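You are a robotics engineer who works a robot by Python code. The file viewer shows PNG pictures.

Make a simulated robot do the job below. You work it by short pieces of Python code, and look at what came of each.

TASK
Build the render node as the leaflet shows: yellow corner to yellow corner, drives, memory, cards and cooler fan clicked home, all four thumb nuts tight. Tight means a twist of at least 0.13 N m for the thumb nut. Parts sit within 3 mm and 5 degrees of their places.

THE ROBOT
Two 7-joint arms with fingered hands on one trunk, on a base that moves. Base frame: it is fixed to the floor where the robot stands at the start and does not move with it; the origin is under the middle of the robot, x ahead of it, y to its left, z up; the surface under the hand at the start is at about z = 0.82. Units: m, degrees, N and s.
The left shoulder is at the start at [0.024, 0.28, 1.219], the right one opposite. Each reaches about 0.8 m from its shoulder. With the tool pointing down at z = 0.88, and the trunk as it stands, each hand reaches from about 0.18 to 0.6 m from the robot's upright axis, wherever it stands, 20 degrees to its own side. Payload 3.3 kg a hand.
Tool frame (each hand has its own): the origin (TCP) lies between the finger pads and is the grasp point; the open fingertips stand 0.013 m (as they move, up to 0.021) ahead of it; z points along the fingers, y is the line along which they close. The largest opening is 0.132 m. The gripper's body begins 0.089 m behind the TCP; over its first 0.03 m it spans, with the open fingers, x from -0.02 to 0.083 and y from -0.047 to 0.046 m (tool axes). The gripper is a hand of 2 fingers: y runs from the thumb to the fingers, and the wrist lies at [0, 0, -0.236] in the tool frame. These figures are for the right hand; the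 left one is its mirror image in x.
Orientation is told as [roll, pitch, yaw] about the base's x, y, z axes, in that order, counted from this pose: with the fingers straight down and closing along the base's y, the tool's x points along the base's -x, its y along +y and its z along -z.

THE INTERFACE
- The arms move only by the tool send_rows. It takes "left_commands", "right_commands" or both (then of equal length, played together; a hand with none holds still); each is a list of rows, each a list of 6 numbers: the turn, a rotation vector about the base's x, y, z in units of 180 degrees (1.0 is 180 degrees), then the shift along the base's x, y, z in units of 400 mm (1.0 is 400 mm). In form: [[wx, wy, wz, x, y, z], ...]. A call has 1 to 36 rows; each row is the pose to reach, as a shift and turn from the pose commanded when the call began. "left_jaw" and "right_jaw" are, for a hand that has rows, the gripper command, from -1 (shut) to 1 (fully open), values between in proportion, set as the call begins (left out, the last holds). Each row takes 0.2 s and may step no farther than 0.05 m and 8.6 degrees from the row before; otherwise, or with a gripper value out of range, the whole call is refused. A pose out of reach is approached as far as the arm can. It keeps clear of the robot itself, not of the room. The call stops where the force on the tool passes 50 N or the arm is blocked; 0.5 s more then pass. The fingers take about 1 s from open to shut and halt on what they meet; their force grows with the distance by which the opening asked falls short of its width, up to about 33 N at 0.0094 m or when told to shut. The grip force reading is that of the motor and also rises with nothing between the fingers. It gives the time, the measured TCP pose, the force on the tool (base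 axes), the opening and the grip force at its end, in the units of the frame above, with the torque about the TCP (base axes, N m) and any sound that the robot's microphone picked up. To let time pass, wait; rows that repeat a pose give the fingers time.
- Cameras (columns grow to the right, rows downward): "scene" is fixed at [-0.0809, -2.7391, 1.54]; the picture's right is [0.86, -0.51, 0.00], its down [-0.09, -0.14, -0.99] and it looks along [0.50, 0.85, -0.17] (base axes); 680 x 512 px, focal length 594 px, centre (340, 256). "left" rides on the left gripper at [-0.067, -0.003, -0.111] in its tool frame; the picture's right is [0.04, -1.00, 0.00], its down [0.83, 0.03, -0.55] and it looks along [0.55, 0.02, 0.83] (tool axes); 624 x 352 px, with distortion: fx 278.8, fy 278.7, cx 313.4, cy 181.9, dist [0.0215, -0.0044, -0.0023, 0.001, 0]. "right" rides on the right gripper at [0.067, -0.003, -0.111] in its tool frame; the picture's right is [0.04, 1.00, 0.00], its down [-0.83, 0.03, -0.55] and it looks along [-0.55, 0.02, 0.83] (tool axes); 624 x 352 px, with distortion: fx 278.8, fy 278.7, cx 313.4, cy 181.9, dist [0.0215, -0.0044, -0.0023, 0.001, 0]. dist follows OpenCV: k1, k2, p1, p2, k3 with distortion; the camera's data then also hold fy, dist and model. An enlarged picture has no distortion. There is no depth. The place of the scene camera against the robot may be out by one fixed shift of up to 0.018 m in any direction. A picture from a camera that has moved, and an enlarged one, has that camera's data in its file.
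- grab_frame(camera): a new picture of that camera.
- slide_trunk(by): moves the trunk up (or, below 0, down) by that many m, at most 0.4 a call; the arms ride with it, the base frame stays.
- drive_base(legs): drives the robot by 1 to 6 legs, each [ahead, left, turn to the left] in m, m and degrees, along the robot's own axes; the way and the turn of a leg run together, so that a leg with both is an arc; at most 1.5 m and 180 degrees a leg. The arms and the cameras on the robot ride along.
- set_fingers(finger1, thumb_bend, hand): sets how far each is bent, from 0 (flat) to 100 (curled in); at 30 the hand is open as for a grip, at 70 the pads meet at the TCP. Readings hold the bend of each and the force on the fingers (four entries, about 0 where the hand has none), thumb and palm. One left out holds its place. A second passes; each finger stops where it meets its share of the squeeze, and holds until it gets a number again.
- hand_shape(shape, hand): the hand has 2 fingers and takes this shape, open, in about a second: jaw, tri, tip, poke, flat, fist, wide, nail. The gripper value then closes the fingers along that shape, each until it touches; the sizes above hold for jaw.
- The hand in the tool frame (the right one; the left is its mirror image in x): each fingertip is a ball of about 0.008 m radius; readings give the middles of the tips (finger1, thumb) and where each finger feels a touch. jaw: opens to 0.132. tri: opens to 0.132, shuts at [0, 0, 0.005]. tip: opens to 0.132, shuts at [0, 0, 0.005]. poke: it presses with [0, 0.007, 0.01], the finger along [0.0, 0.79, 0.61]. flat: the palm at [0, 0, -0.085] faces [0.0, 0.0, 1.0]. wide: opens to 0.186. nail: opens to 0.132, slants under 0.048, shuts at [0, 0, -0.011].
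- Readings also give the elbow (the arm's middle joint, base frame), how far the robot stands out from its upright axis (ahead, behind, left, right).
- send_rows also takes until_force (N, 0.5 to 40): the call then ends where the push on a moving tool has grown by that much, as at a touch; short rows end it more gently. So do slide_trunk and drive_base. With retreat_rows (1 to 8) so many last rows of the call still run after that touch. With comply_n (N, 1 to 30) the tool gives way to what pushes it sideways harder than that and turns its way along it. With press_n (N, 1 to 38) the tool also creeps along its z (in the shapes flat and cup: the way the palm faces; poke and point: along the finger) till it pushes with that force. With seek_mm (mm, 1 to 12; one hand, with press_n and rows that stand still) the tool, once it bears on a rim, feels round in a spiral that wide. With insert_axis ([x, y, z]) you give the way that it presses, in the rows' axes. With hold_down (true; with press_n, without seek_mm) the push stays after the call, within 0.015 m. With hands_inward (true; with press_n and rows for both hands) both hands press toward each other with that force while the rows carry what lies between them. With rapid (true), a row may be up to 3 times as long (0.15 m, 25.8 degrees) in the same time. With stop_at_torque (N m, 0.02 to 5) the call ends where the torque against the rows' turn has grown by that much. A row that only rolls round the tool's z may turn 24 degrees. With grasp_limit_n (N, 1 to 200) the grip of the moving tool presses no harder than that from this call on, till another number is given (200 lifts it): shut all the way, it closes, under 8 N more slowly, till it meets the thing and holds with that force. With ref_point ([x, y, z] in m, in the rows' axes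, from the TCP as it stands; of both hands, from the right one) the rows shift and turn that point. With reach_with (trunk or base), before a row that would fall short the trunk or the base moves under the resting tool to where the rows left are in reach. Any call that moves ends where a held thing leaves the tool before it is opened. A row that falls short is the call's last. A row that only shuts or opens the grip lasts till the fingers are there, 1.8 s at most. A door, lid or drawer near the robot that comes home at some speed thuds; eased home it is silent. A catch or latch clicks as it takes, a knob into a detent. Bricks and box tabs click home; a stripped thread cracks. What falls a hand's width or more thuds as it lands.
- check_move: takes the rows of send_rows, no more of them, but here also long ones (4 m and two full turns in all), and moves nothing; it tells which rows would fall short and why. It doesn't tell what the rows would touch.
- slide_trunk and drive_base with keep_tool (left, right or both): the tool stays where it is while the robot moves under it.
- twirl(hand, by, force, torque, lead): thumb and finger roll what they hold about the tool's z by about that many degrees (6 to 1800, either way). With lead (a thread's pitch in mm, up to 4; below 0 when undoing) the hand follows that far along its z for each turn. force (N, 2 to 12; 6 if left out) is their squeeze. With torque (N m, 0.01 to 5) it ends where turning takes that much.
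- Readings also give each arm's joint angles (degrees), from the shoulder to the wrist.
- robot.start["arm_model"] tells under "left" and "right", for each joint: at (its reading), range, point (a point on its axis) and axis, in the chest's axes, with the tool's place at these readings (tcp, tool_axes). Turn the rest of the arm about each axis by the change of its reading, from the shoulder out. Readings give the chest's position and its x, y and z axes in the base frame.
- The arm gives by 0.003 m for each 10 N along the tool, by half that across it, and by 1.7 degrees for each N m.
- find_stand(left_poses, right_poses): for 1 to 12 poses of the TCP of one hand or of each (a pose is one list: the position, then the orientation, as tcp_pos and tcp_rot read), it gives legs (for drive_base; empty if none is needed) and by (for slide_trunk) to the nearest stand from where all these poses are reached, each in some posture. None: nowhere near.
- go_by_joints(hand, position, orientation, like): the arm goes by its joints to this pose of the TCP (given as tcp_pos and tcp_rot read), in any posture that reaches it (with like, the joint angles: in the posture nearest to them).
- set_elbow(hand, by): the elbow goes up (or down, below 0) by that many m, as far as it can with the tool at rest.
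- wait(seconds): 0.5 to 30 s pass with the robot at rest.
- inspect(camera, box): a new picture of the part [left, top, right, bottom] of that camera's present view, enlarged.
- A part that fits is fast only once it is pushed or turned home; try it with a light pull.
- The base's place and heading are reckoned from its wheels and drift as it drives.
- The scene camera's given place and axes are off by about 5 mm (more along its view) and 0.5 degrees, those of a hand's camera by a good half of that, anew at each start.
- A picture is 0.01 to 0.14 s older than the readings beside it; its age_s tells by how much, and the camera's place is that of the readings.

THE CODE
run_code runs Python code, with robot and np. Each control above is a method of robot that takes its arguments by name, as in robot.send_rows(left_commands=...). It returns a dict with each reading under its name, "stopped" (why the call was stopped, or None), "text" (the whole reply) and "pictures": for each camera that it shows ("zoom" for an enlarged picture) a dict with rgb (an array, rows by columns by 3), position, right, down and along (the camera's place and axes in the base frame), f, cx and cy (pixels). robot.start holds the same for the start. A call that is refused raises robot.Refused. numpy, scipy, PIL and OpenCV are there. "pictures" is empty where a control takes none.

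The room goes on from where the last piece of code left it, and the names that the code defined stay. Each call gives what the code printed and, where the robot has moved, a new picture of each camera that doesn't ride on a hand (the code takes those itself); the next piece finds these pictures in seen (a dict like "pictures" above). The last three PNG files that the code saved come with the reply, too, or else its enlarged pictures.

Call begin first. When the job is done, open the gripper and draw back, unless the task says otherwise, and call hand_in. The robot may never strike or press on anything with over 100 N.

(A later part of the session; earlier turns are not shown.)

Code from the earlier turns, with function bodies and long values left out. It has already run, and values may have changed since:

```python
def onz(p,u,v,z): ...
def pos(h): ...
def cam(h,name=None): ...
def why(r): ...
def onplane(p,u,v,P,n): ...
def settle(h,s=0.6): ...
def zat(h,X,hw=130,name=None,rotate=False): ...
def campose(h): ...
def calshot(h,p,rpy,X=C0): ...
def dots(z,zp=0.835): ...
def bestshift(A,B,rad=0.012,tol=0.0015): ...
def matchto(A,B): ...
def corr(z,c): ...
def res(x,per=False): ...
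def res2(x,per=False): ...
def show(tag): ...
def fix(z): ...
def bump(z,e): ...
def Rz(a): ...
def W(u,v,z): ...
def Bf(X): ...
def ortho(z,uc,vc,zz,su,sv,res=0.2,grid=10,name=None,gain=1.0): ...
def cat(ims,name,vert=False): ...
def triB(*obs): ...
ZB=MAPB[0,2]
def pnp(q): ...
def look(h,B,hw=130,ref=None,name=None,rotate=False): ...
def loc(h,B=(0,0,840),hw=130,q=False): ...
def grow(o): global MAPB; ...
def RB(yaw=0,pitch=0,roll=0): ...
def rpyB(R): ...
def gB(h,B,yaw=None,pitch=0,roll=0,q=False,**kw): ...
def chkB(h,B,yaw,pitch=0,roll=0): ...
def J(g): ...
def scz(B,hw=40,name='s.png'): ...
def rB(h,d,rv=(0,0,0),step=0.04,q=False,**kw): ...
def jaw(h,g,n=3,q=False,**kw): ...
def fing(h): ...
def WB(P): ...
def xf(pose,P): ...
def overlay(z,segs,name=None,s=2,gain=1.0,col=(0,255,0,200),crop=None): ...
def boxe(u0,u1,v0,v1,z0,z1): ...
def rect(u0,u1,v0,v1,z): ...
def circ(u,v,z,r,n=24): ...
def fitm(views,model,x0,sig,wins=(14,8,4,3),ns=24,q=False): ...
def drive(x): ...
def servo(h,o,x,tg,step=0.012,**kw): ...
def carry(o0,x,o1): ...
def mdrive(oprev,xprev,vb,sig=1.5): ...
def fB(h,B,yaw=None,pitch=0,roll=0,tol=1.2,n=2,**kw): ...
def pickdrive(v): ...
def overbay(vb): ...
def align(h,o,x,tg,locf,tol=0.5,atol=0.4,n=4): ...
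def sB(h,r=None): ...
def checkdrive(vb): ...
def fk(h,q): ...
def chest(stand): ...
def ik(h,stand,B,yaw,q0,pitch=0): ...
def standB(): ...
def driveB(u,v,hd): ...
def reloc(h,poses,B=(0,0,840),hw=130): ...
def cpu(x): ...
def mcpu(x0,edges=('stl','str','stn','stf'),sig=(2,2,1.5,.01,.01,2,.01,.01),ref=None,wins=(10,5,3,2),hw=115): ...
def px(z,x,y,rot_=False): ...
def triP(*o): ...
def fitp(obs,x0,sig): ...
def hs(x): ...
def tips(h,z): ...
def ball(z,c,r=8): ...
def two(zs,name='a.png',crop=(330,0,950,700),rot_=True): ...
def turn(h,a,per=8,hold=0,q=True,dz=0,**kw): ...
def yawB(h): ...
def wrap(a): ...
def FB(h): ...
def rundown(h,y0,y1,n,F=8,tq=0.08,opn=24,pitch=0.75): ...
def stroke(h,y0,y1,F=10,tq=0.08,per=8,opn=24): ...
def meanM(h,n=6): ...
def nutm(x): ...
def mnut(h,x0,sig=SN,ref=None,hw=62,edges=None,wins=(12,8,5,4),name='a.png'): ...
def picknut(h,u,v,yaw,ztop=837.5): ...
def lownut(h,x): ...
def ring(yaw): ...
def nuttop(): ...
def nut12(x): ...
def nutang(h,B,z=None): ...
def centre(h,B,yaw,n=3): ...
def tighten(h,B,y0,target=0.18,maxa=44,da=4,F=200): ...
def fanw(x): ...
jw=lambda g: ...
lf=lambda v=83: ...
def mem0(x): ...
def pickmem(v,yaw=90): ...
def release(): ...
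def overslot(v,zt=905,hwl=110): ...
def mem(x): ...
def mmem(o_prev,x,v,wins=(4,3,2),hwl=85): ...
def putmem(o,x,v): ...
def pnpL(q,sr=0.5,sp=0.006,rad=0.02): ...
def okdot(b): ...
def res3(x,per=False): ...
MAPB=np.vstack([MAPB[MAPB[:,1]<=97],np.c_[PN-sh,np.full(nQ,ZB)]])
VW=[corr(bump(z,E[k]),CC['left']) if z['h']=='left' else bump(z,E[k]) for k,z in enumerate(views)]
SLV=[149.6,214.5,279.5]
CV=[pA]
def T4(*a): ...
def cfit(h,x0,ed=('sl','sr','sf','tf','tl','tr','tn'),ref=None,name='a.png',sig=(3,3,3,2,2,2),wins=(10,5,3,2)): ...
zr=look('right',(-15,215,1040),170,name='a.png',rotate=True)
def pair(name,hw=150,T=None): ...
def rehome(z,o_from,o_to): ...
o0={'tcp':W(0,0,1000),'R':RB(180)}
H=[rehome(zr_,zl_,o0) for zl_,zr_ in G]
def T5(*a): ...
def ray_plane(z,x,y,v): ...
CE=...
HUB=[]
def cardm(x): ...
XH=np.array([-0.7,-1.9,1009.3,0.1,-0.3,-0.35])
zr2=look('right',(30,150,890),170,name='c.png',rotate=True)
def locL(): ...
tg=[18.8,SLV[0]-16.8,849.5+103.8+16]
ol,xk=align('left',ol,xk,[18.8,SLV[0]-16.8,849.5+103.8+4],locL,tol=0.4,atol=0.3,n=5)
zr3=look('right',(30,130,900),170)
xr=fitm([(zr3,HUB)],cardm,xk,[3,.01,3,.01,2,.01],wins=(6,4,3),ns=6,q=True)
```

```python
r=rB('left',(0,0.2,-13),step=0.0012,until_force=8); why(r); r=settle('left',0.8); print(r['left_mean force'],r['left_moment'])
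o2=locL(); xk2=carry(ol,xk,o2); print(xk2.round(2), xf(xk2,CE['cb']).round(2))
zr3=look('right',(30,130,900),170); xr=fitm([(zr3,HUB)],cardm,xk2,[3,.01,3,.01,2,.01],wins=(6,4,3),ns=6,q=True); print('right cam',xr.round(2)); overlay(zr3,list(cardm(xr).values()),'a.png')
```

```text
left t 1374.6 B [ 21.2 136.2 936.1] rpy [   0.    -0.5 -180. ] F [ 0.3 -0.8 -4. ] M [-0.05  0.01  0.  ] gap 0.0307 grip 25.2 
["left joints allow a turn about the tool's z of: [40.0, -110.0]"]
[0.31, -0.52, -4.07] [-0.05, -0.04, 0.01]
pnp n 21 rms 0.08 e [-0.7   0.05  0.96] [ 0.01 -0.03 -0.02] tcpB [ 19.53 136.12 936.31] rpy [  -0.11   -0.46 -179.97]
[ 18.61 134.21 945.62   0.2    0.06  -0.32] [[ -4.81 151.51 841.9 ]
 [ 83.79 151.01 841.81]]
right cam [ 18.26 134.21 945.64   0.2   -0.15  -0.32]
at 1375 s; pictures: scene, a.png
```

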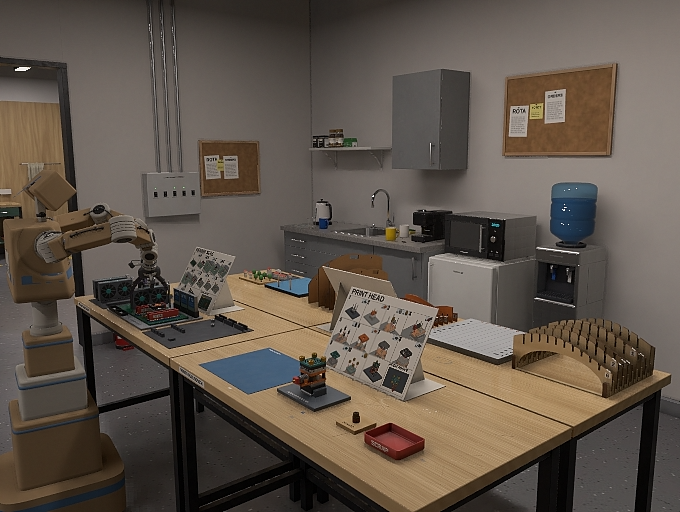

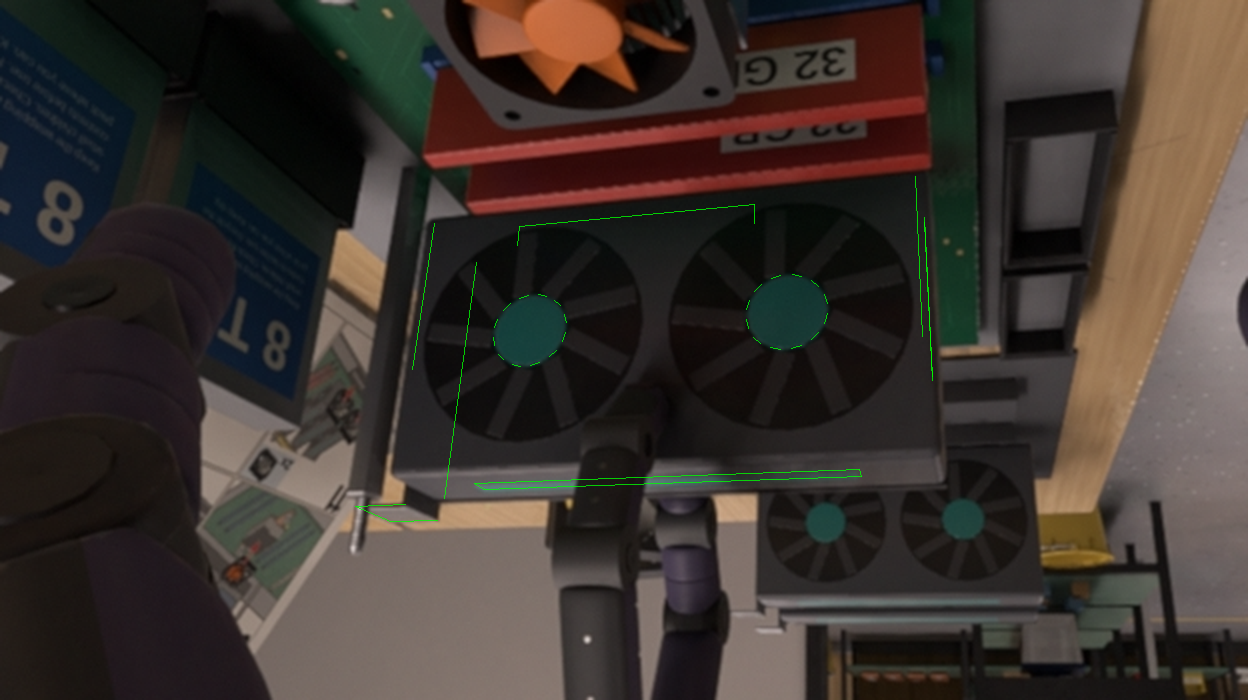

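```python
r=rB('left',(0,-1.3,0)); 
r=rB('left',(0,0,-7),step=0.001,until_force=12); why(r); r=settle('left',0.8); print(r['left_mean force'],r['left_moment'])
o2=locL(); xk2=carry(ol,xk,o2); print(xk2.round(2), xf(xk2,CE['cb']).round(2))
zr3=look('right',(30,130,900),170); xr=fitm([(zr3,HUB)],cardm,xk2,[3,.01,3,.01,2,.01],wins=(6,4,3),ns=6,q=True); print('right cam',xr.round(2)); overlay(zr3,list(cardm(xr).values()),'a.png')
```

```text
left t 1376.0 B [ 20.3 134.6 935.9] rpy [ -0.1  -0.5 179.9] F [ 0.   0.  -4.3] M [ 0.02 -0.01  0.02] gap 0.0307 grip 25.5 
left t 1378.1 B [ 19.5 134.8 934. ] rpy [  -0.1   -0.5 -180. ] F [-1.7  1.7 -2.2] M [-0.03 -0.03  0.03] gap 0.0315 grip 24.7 ['heard: snap', 'stopped in row 7 ( (touch)']
["left joints allow a turn about the tool's z of: [20.0, -110.0]", 'heard: snap']
[-0.73, 3.01, -1.96] [-0.03, -0.01, -0.03]
pnp n 21 rms 0.05 e [-0.38  0.54  0.86] [ 0.01 -0.01 -0.01] tcpB [ 19.53 134.85 934.22] rpy [  -0.18   -0.39 -179.93]
[ 18.6  132.92 943.52   0.28  -0.01  -0.28] [[ -4.69 150.34 839.8 ]
 [ 83.9  149.9  839.82]]
right cam [ 18.3  132.92 943.49   0.28  -0.17  -0.28]
at 1379 s; pictures: scene, a.png
```

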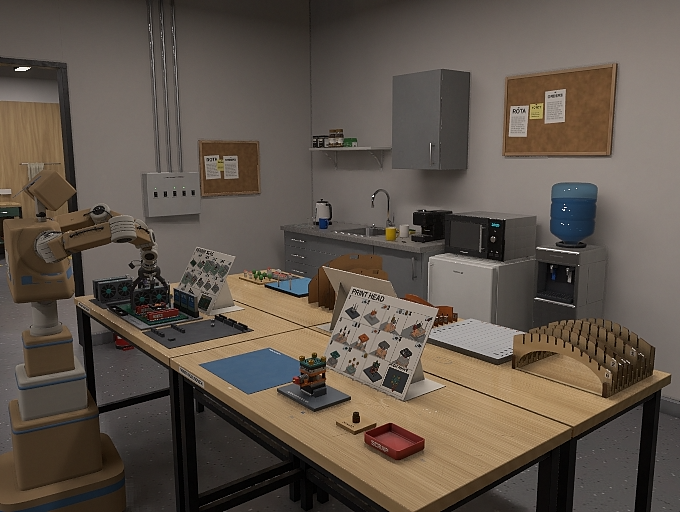

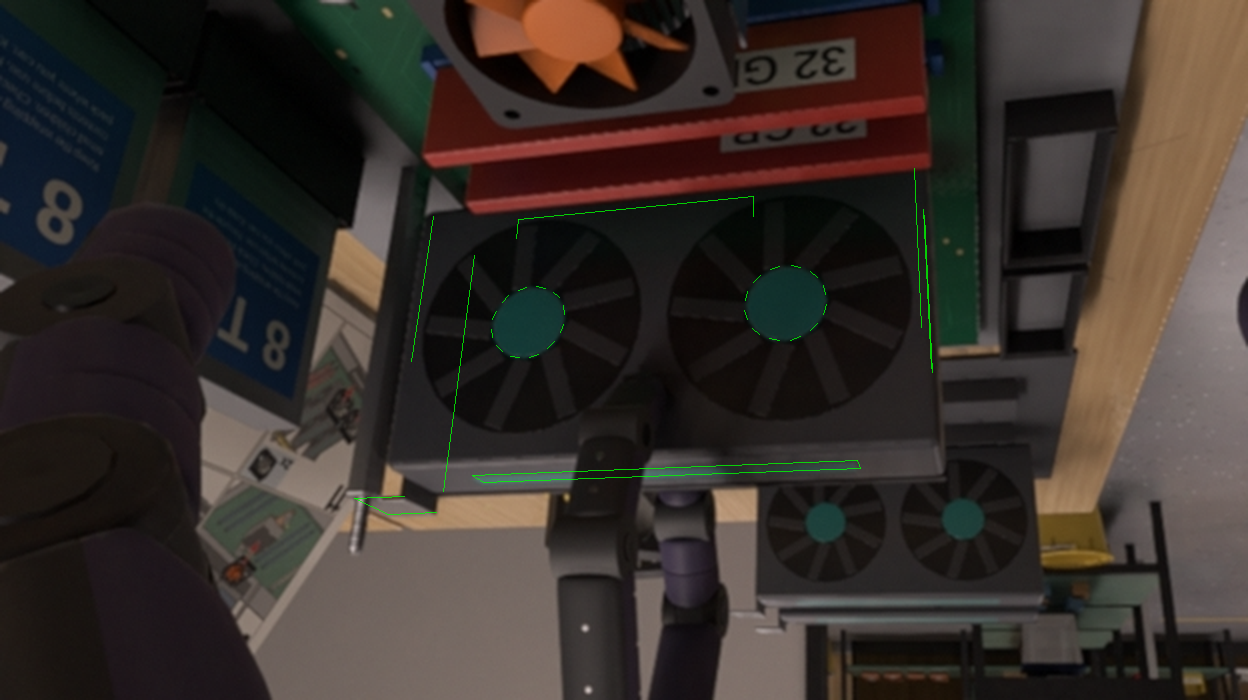

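```python
jaw('left',43,5); rB('left',(0,0,45),step=0.01,until_force=5); settle('left')
o3=locL(); z3=look('left',(50,133,943),200,ref=o3)
xs1=fitm([(z3,['sl','sr','sf','sn','tf','tl','tr']),(look('right',(30,130,900),170),HUB)],cardm,xk2,[3,3,3,1,1,1],wins=(6,4,3),ns=8,q=True); print('seated',xs1.round(2)); overlay(z3,list(cardm(xs1).values()),'a.png')
gB('left',(-10,200,1030),180,q=True); gB('left',(-26,474,1020),180,q=True); fB('left',(-26,473.8,965),180); settle('left')
z1=look('left',(10,474,929),200)
x1=fitm([(z1,['sl','sr','sf','tf','tl','tr']),(CV[0],['sl','sr','sf','sn']),(CV[1],['sl','sr','sf','sn'])],cardm,[-26,472.2,929.3,0,0,0],[5,5,5,.1,.3,2],wins=(5,3,2))
overlay(z1,list(cardm(x1).values()),'b.png')
```

```text
left t 1381.5 B [ 19.6 134.3 933.9] rpy [  -0.1   -0.5 -180. ] F [-0.3  0.2 -0.4] M [-0.01 -0.02 -0.01] gap 0.0416 grip 0.0 
left t 1383.6 B [ 20.3 134.4 974.2] rpy [   0.    -0.4 -180. ] F [-0.2 -0.1  0.4] M [ 0.02  0.03 -0.03] gap 0.042 grip 0.0 ["left hand out of reach, approached as far as the arm can: row 5 (row 5: the arm would meet the robot's body; short by 0.005 m and 0.0 degrees)"]
pnp n 22 rms 0.15 e [-1.13  0.46  0.03] [ 0.03  0.01 -0.11] tcpB [ 19.45 134.38 974.23] rpy [  -0.21   -0.45 -180.  ]
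seated [ 18.41 132.71 943.66   0.98  -0.14   0.06]
left t 1390.0 B [-25.9 473.5 965.9] rpy [  0.    0.  179.9] F [-0.1  0.6 -0.3] M [-0.01  0.02  0.01] gap 0.0419 grip 0.1 
fit [-25.64 472.03 929.29   0.01   0.04   0.02] sl:20/-0.2 sr:20/-0.7 sf:24/0.7 tf:24/-0.0 tl:24/0.2 tr:24/-0.0 sl:24/0.3 sr:24/0.0 sf:24/-0.3 sn:24/0.0 sl:24/0.5 sr:24/0.3 sf:24/-0.3 sn:24/-0.2
at 1391 s; pictures: scene, a.png, b.png
```

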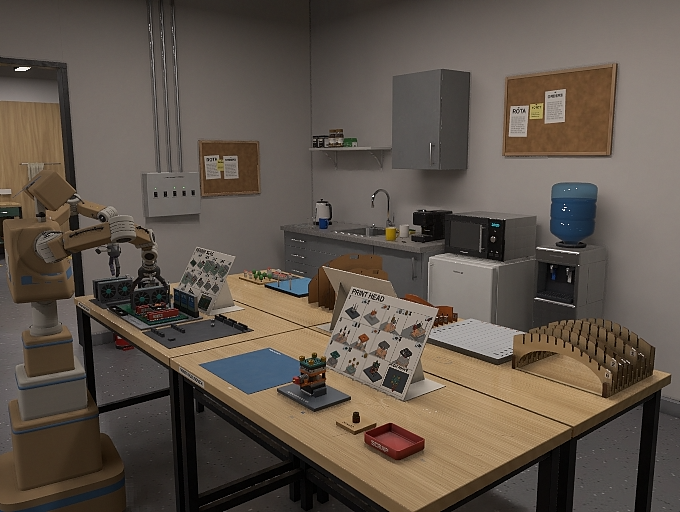

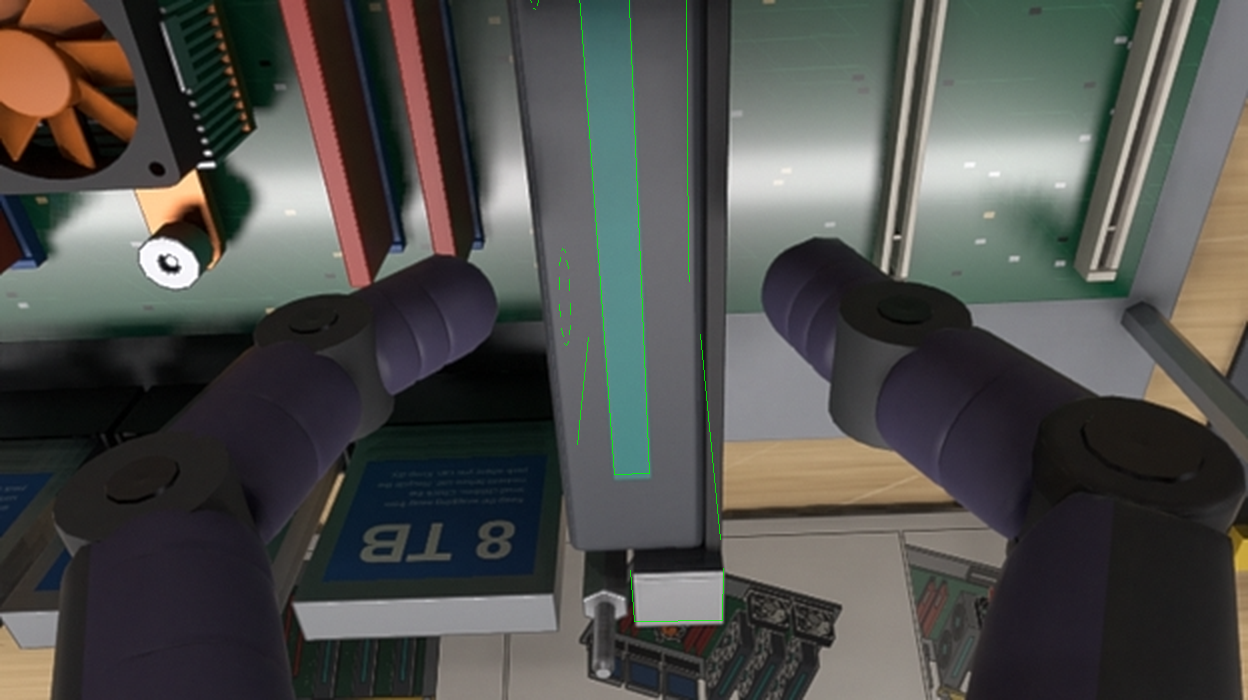

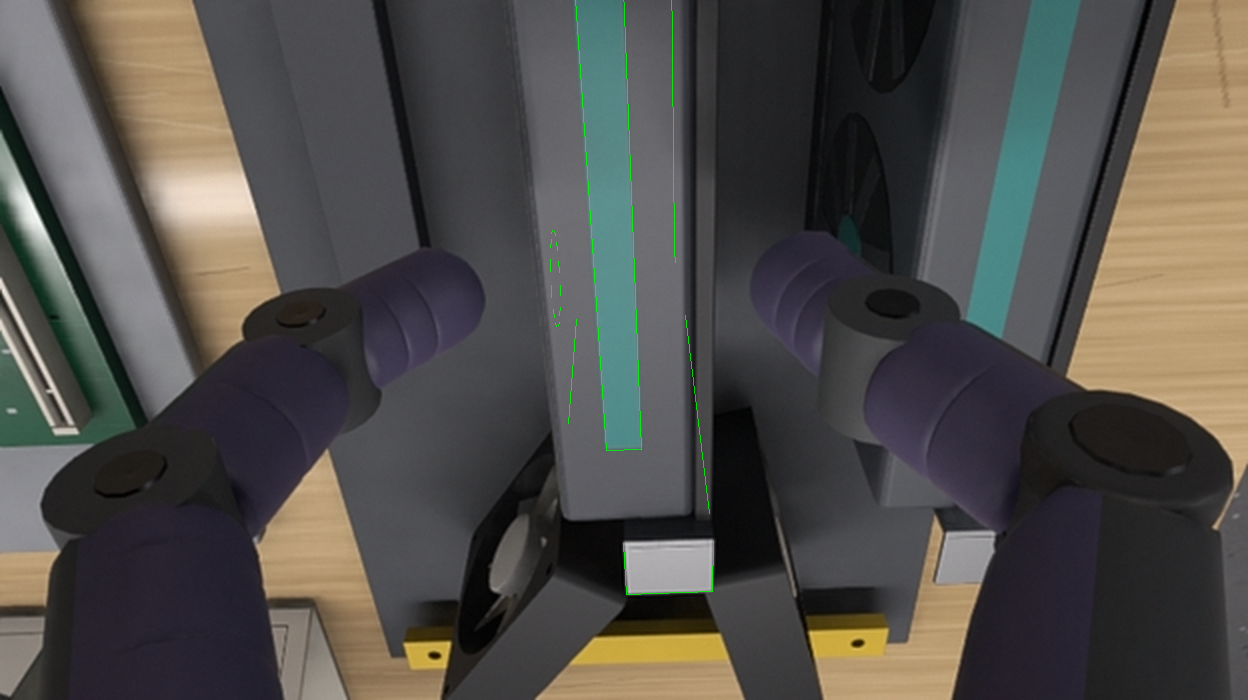

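```python
def pickcard(vs,zt=922.5):
    r=gB('left',(-25.3,vs+1.3,zt+1),180,step=0.01,until_force=4); settle('left')
    if r['stopped']: return None
    fB('left',(-25.3,vs+1.3,zt),180,tol=0.8); settle('left')
    jaw('left',0,5,grasp_limit_n=25); fing('left'); settle('left')
    za=look('left',(20,vs,929),150)
    r=rB('left',(0,0,25),step=0.004,until_force=15); r=settle('left',1.0); print(r['left_mean force'],r['left_moment'],r['left_finger_gap'])
    zb=look('left',(20,vs,954),150,name='a.png')
    return za,zb
pc=pickcard(472.0)
```

```text
left t 1392.7 B [-23.5 476.2 922.6] rpy [  0.    0.  179.9] F [-0.6 -0.3  0.5] M [0.01 0.01 0.  ] gap 0.0419 grip 0.0 
left t 1394.4 B [-24.9 472.9 922.5] rpy [  0.    0.  179.9] F [0.1 0.3 1.2] M [ 0.01 -0.   -0.02] gap 0.0419 grip 0.1 
left t 1396.8 B [-25.8 472.7 920.9] rpy [   0.    0. -180.] F [-0.7  0.4 -0.4] M [ 0.03  0.01 -0.01] gap 0.0306 grip 24.8 
{'left_finger_gap': 0.0306, 'left_bend': [62.0, 60.0], 'left_finger forces': [22.7, 0.0, 0.1, 0.0, 23.7, 0.1], 'left_fingertips': [[0.0002, 0.0217, 0.0047], [0.0001, -0.0243, 0.0038]], 'left_touch': [[0.0003, 0.0177, 0.0046], [0.0, -0.0176, 0.0037]]}
left t 1399.3 B [-24.4 472.1 946.2] rpy [  0.2   0.  179.9] F [-0.5 -0.8 -5. ] M [-0.01  0.01  0.  ] gap 0.0306 grip 24.9 
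[0.08, 0.19, -4.01] [0.01, 0.03, 0.02] 0.0306
at 1400 s; pictures: scene, a.png
```

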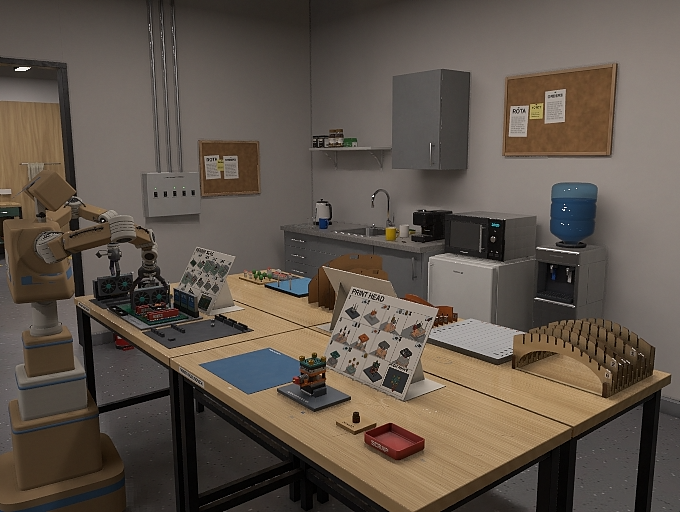

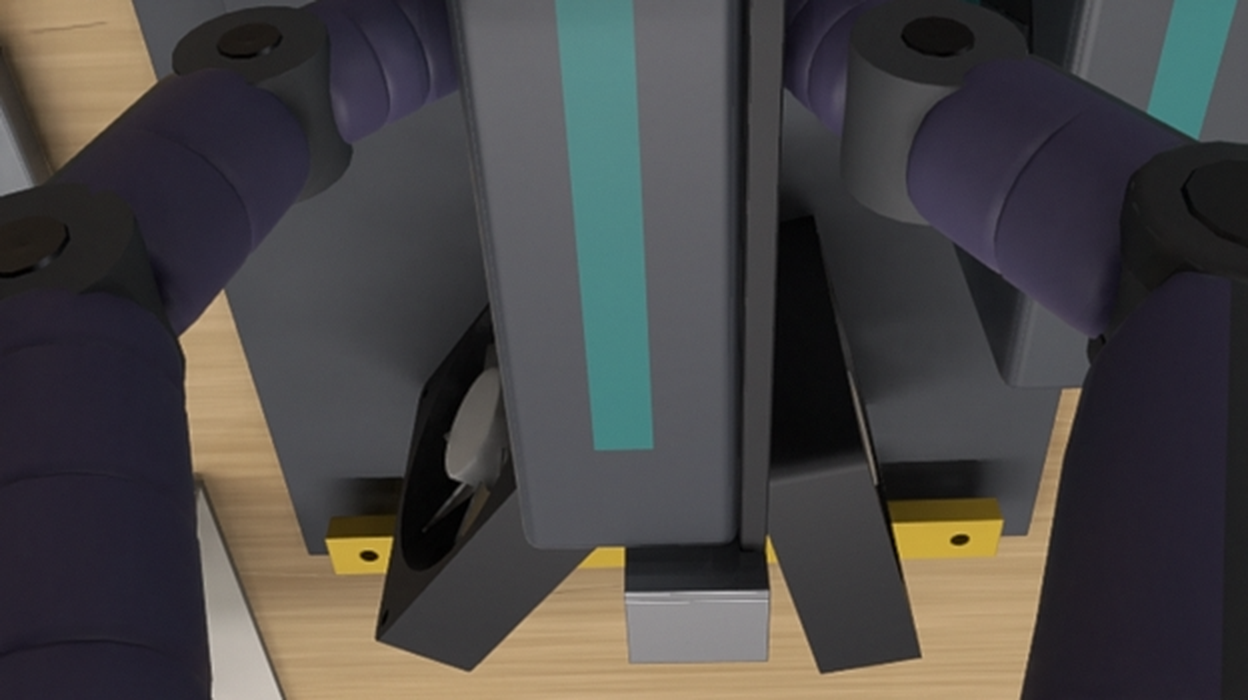

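```python
def inhand(x0):
    gB('left',(-26,215,1078),180,step=0.02,q=True); gB('right',(-35,10,968),80,-38,q=True); settle('left')
    za=look('left',(19,215,1086),150); ra=look('right',(-16,213,1037),125)
    gB('left',(-26,215,1105),255,step=0.015,astep=5,q=True); settle('left')
    zb=look('left',(-14,258,1113),150); rb=look('right',(-24,215,1028),90)
    HL_=rehome(za,za,o0); Ha=rehome(ra,za,o0); Hb=rehome(rb,zb,o0)
    x=fitm([(HL_,['sl','sr']),(Ha,HUB+['cb'])],cardm,x0,[2,2,2,.001,1,1],wins=(10,6,4,3),ns=8,q=True)
    x=fitm([(HL_,['sl','sr']),(Ha,HUB+['cb'])],lambda y:cardm(np.r_[y[:3],x0[3],y[4:]]),x,[2,2,2,1,1,1],wins=(4,3),ns=8,q=True); x[3]=x0[3]
    print('side',x.round(2))
    xb=fitm([(Hb,['pl','srf'])],cardm,x,[1,2,.1,2,.1,.2],wins=(10,6,4,3))
    print('conn side',xf(x,CE['cb']).round(2).tolist(),'end',xf(xb,CE['cb']).round(2).tolist())
    overlay(Hb,list(cardm(xb).values()),'b.png',gain=1.8); overlay(Ha,list(cardm(x).values()),'a.png',gain=1.5)
    gB('left',(-26,215,1090),180,step=0.015,astep=5,q=True)
    return x,xb
xb1=fitm([(H[1],['pl','srf'])],cardm,XH,[1,2,.1,2,.1,.2],wins=(10,6,4,3)); print('card1 end conn',xf(xb1,CE['cb']).round(2).tolist())
gB('left',(-25,472,1060),180,step=0.015,q=True)
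xs2,xe2=inhand(np.array([-0.3,-0.6,1007.7,0.1,-0.2,0]))
```

```text
fit [  -0.76   -1.64 1009.3    -0.27   -0.3    -0.37] pl:16/0.0 srf:24/0.0
card1 end conn [[-23.51, 14.83, 905.3], [65.09, 14.26, 905.77]]
side [  -1.27   -1.16 1009.13    0.1    -0.59   -0.32]
fit [  -1.09   -0.81 1009.13   -0.67   -0.6    -0.21] pl:17/0.0 srf:24/0.0
conn side [[-23.5, 15.95, 905.13], [65.09, 15.45, 906.05]] end [[-23.34, 14.86, 904.91], [65.25, 14.54, 905.83]]
at 1415 s; pictures: scene, b.png, a.png
```

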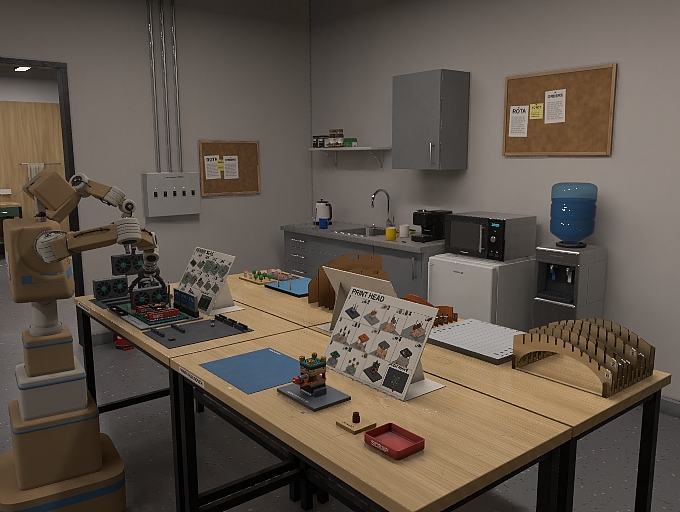

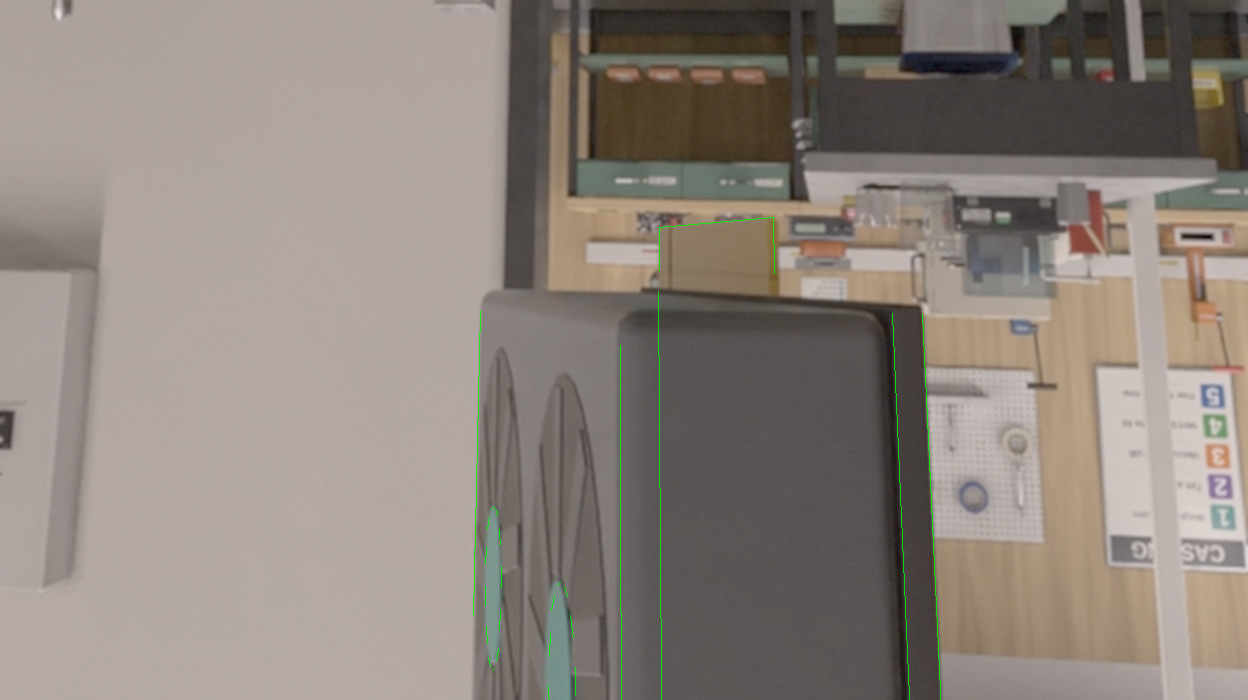

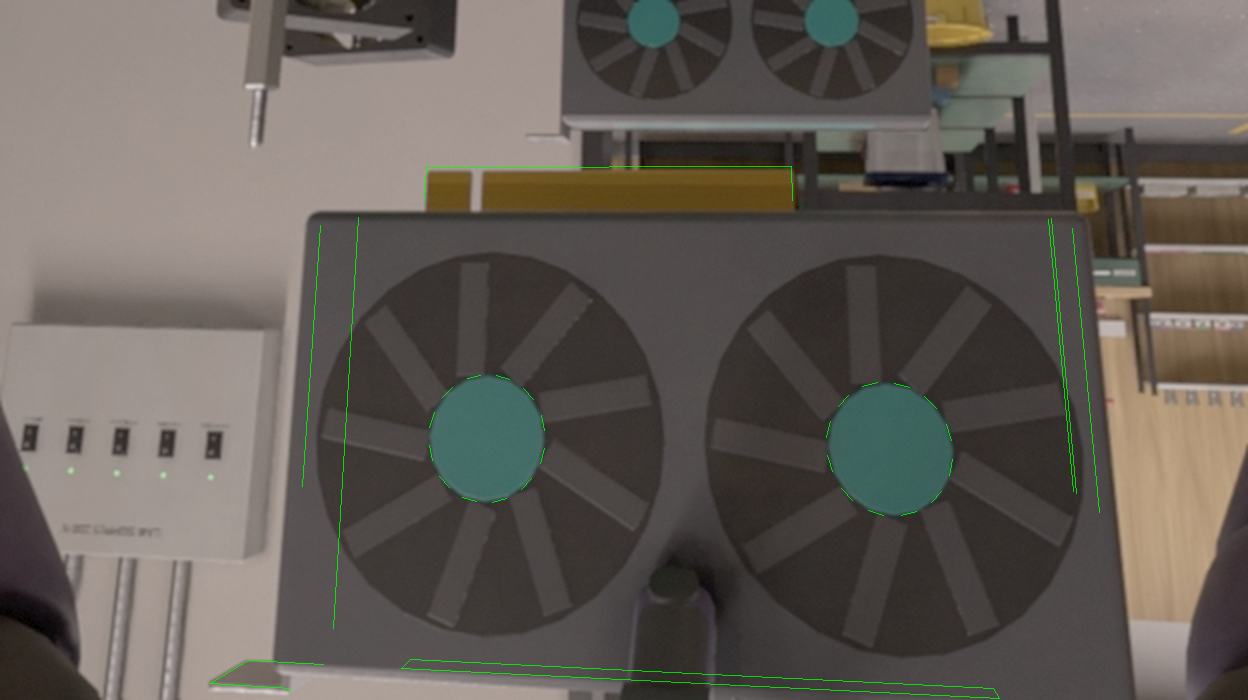

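```python
XH2=np.array([-1.0,-1.0,1008.7,-0.4,-0.55,-0.25]); print(xf(XH2,CE['cb']).round(2))
gB('right',(-45,-40,985),75,-35,q=True)
gB('left',(15,205,1070),180,step=0.02,q=True); gB('left',(18,202,985),180,step=0.015,until_force=5); settle('left')
def locL():
    p=Bf(pos('left')); return loc('left',(p[0]-10,p[1]+50,840),200)
ol=locL(); xk=carry(o0,XH2,ol); print(xk.round(2))
ol,xk=align('left',ol,xk,[18.5,SLV[1]-16.8,849.5+103.8+12],locL,n=1)
ol,xk=align('left',ol,xk,[18.5,SLV[1]-16.8,849.5+103.8+4],locL,tol=0.5,atol=0.35,n=5)
print(xf(xk,CE['cb']).round(2)); overlay(ol,[circ(m[0],m[1],ZB,2,8) for m in MAPB if m[1]>230]+[cardm(xk)[k] for k in ('sl','sr','sf','sn')],'a.png')
```

```text
[[-23.33  15.17 904.57]
 [ 65.27  14.79 905.42]]
left t 1420.6 B [ 17.6 202.5 985.2] rpy [   0.2   -0.2 -180. ] F [-0.7 -0.3 -4.2] M [0.03 0.02 0.02] gap 0.0303 grip 25.0 
pnp n 7 rms 0.04 e [-0.42  0.22  0.03] [-0.   -0.    0.01] tcpB [ 16.63 201.41 985.07] rpy [   0.11   -0.19 -179.93]
[ 15.66 200.42 993.77  -0.51  -0.36  -0.18]
move [  2.78  -2.64 -28.47] [0.51 0.36 0.18]
pnp n 10 rms 0.09 e [-0.4   0.86  0.29] [ 0.   -0.01  0.02] tcpB [ 16.4  199.32 958.15] rpy [  -0.22   -0.62 -179.91]
  part [ 15.5  198.29 966.85  -0.18   0.07  -0.16]
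move [ 3.01 -0.56 -9.55] [ 0.18 -0.07  0.16]
pnp n 9 rms 0.07 e [-0.35  0.28 -0.36] [-0.01 -0.01 -0.  ] tcpB [ 20.5  198.83 948.85] rpy [  -0.72   -0.43 -179.94]
  part [ 19.56 197.72 957.54   0.32  -0.12  -0.19]
move [-0.92 -0.06 -0.21] [-0.27  0.1   0.16]
pnp n 11 rms 0.29 e [-0.01  0.45  0.36] [ 0.    0.01 -0.02] tcpB [ 19.38 199.2  948.41] rpy [  -0.07   -0.36 -179.5 ]
  part [ 18.45 198.18 957.12  -0.33  -0.19   0.26]
[[ -4.68 214.28 853.14]
 [ 83.92 214.68 853.44]]
at 1426 s; pictures: scene, a.png
```

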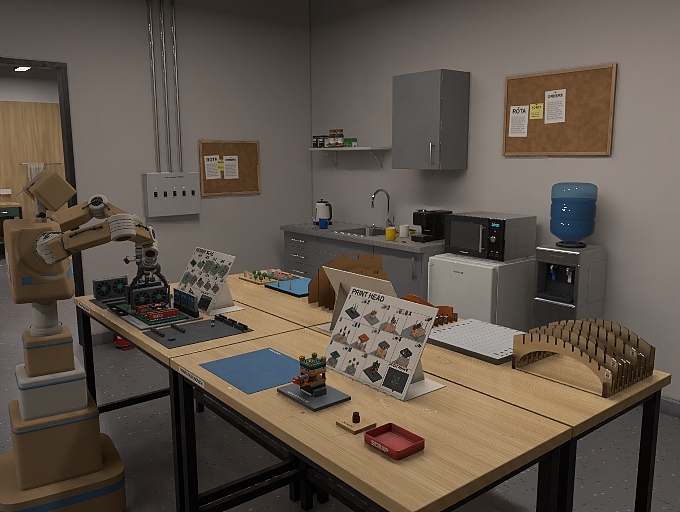

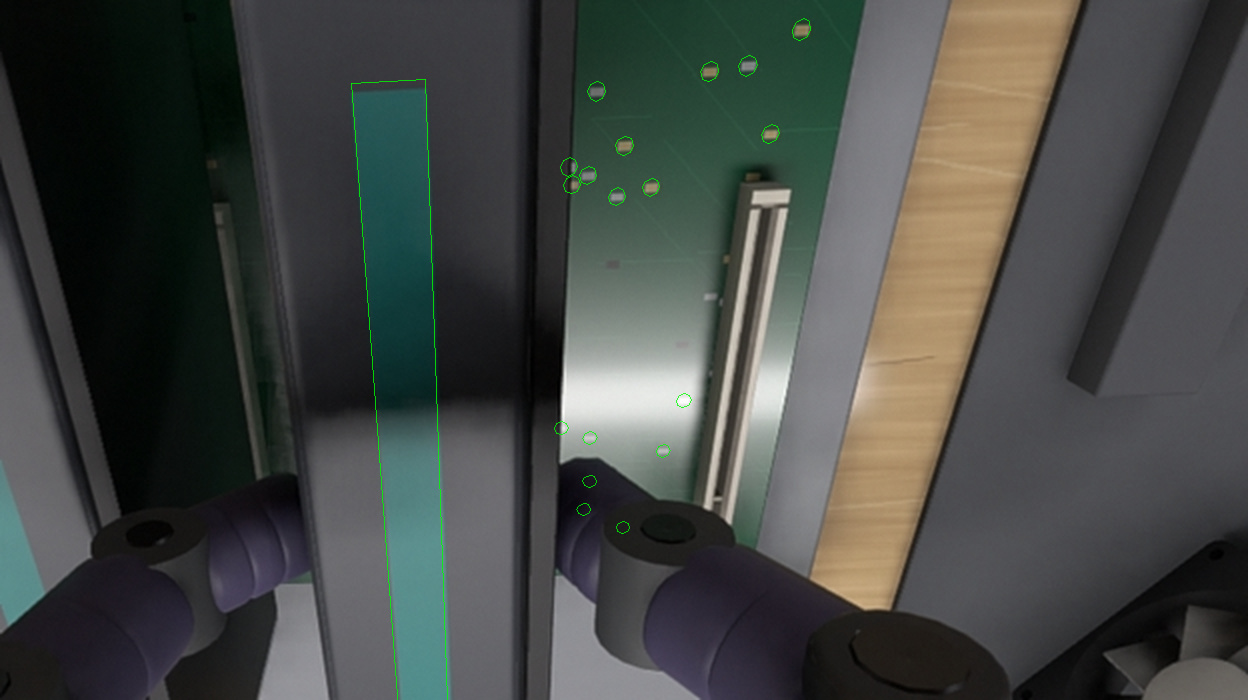

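```python
r=rB('left',(0,-0.2,-10.5),step=0.0012,until_force=7); why(r); r=settle('left',0.8); print(r['left_mean force'],r['left_moment'])
o2=locL(); xk2=carry(ol,xk,o2); print(xk2.round(2), xf(xk2,CE['cb']).round(2)); fing('left')
cam('left','a.png');
```

```text
left t 1428.2 B [ 21.8 200.8 937.8] rpy [   0.1   -0.2 -179.5] F [-0.7 -0.8  0.3] M [ 0.03 -0.06 -0.02] gap 0.0303 grip 24.7 
["left joints allow a turn about the tool's z of: [270.0, -100.0]"]
[-0.42, -0.87, 0.27] [0.01, -0.07, 0.02]
pnp n 12 rms 0.07 e [-0.87 -0.55  0.56] [ 0.01  0.   -0.02] tcpB [ 20.96 199.29 937.98] rpy [  -0.12   -0.25 -179.46]
[ 20.   198.26 946.68  -0.28  -0.3    0.29] [[ -2.93 214.44 842.68]
 [ 85.67 214.89 843.15]]
{'left_finger_gap': 0.0303, 'left_bend': [62.0, 61.0], 'left_finger forces': [23.9, 0.0, 0.1, 0.1, 23.2, 0.1], 'left_fingertips': [[0.0002, 0.0217, 0.0047], [0.0004, -0.0244, 0.0052]], 'left_touch': [[0.0004, 0.0165, 0.0051], [-0.0001, -0.02, 0.0046]]}
at 1429 s; pictures: scene, a.png
```

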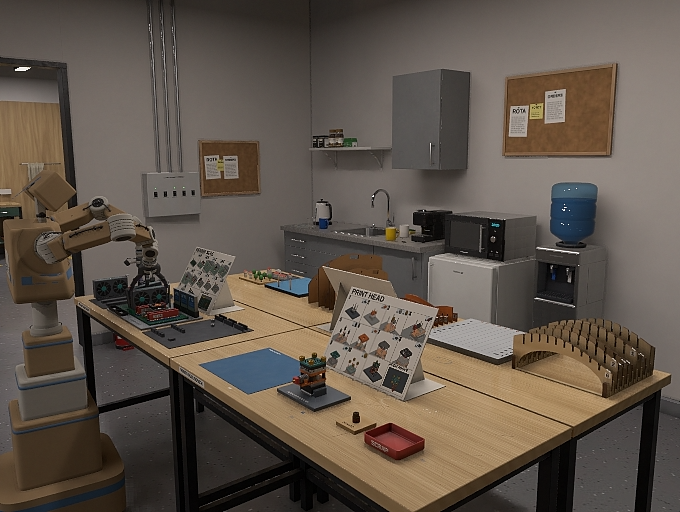

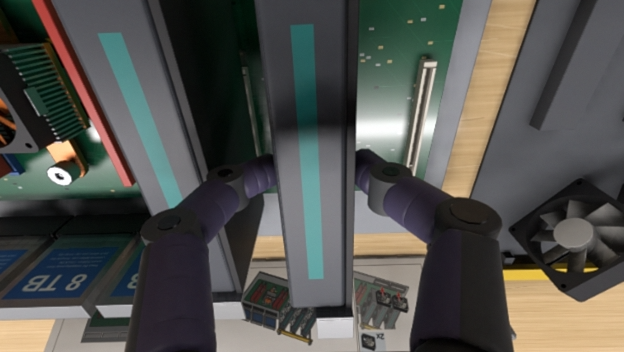

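```python
z3=look('left',(40,198,946),200,ref=o2); overlay(z3,[cardm(xk2)[k] for k in ('sl','sr','sf','sn','tf','tl','tr')],'a.png')
r=rB('left',(-1.5,-0.5,0)); r=settle('left',0.8); print(r['left_mean force'],r['left_moment'])
o2=locL(); xk2=carry(ol,xk,o2); print(xk2.round(2), xf(xk2,CE['cb']).round(2))
```

```text
left t 1429.5 B [ 21.3 200.  938.2] rpy [   0.    -0.2 -179.5] F [ 0.8 -1.5  0.6] M [ 0.01 -0.05 -0.01] gap 0.0303 grip 25.1 
[1.49, -0.77, 0.45] [0.04, -0.04, -0.03]
pnp n 12 rms 0.09 e [-0.7   0.73 -0.06] [-0.01 -0.01 -0.  ] tcpB [ 20.25 199.71 938.16] rpy [  -0.02   -0.24 -179.52]
[ 19.29 198.69 946.86  -0.38  -0.31   0.23] [[ -3.6  214.71 842.82]
 [ 85.   215.07 843.31]]
at 1430 s; pictures: scene, a.png
```

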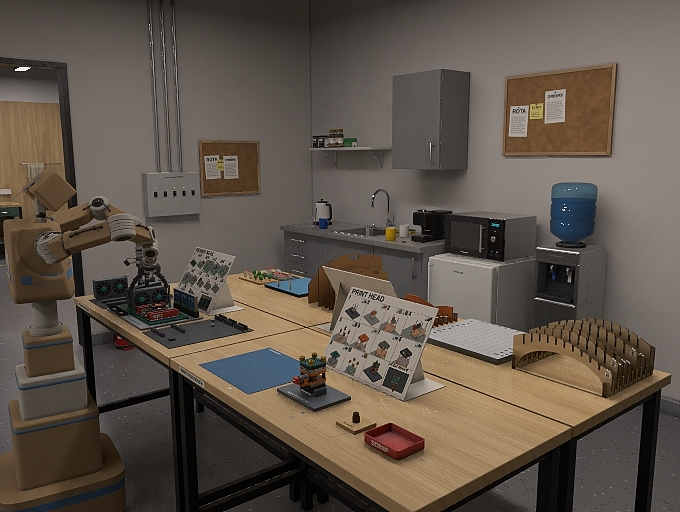

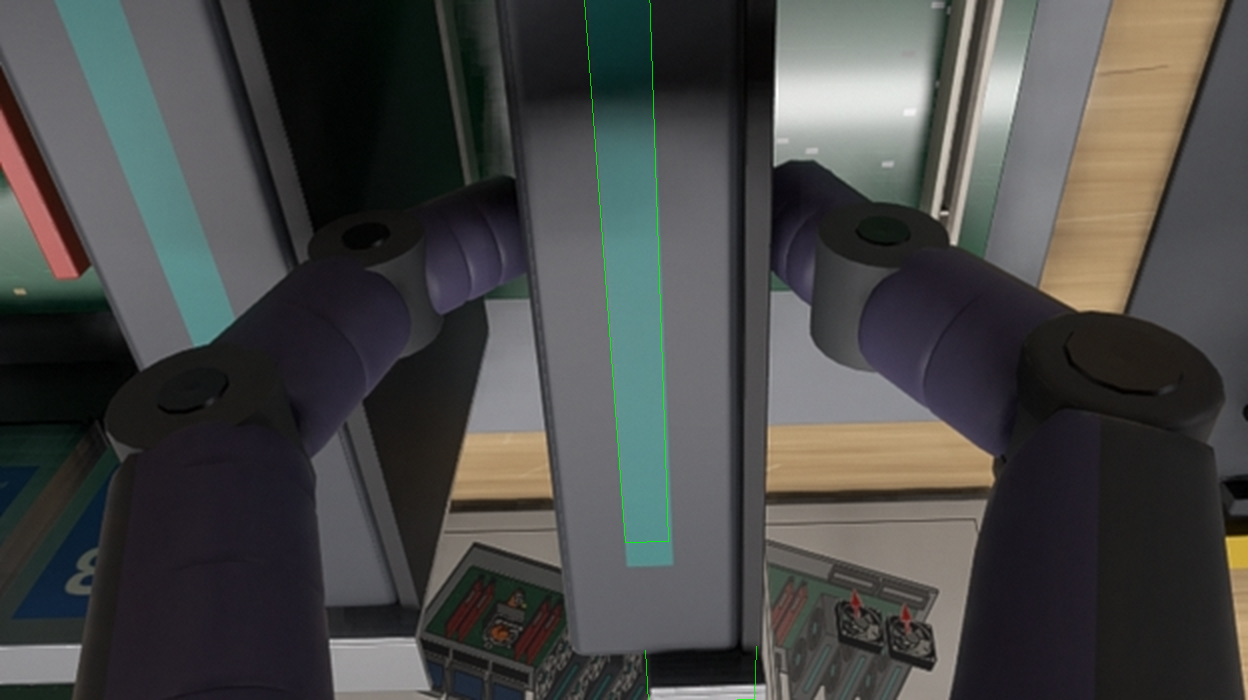

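```python
zA=look('left',(20,198,946),290,ref=o2)
CE['sf']=[(61,-3.9,0),(61,3.9,0)]; CE['sn']=[(-59,-3.9,0),(-59,3.9,0)]
xt=fitm([(zA,['sl','sr','sf','sn','tf','tl','tr'])],cardm,xk2+[0,0,0,0,-3,0],[2,2,1,.1,4,1],wins=(8,5,3,2)); print(xf(xt,CE['cb']).round(2))
r=rB('left',(0,0,16),step=0.003); r=settle('left',1.0); print(r['left_mean force'],r['left_moment'])
o3=locL(); zB=look('left',(20,198,962),290,ref=o3); xt2=fitm([(zB,['sl','sr','sf','sn','tf','tl','tr'])],cardm,carry(o2,xt,o3),[2,2,1,.1,4,1],wins=(8,5,3,2)); print(xf(xt2,CE['cb']).round(2))
overlay(zB,[cardm(xt2)[k] for k in ('sl','sr','sf','sn','tf','tl','tr')],'a.png')
zr3=look('right',(30,190,930),170); overlay(zr3,list(cardm(xt2).values()),'b.png',gain=1.5)
```

```text
fit [ 17.59 198.77 948.63  -0.39  -4.08   0.37] sl:24/0.0 sr:24/0.0 sf:24/-0.0 sn:24/0.0 tl:24/-0.1 tr:24/0.3
[[  1.52 214.74 843.32]
 [ 89.9  215.33 849.62]]
left t 1432.0 B [ 20.5 199.  953.2] rpy [  -0.1   -0.4 -179.5] F [ 0.3  0.3 -4.1] M [0.   0.02 0.  ] gap 0.0303 grip 25.1 
[0.06, -0.12, -4.04] [-0.01, -0.03, -0.01]
pnp n 11 rms 0.35 e [-0.55  0.52  0.1 ] [ 0.  0. -0.] tcpB [ 19.92 198.63 953.89] rpy [  -0.02   -0.23 -179.51]
fit [ 11.4  197.49 942.8   -0.38 -35.66   0.47] sl:24/0.2 sr:15/-1.0 sf:23/0.0 sn:24/-0.0 tl:6/-0.1 tr:2/-1.7
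[[ 52.81 213.67 844.68]
 [124.8  214.53 896.33]]
at 1433 s; pictures: scene, a.png, b.png
```

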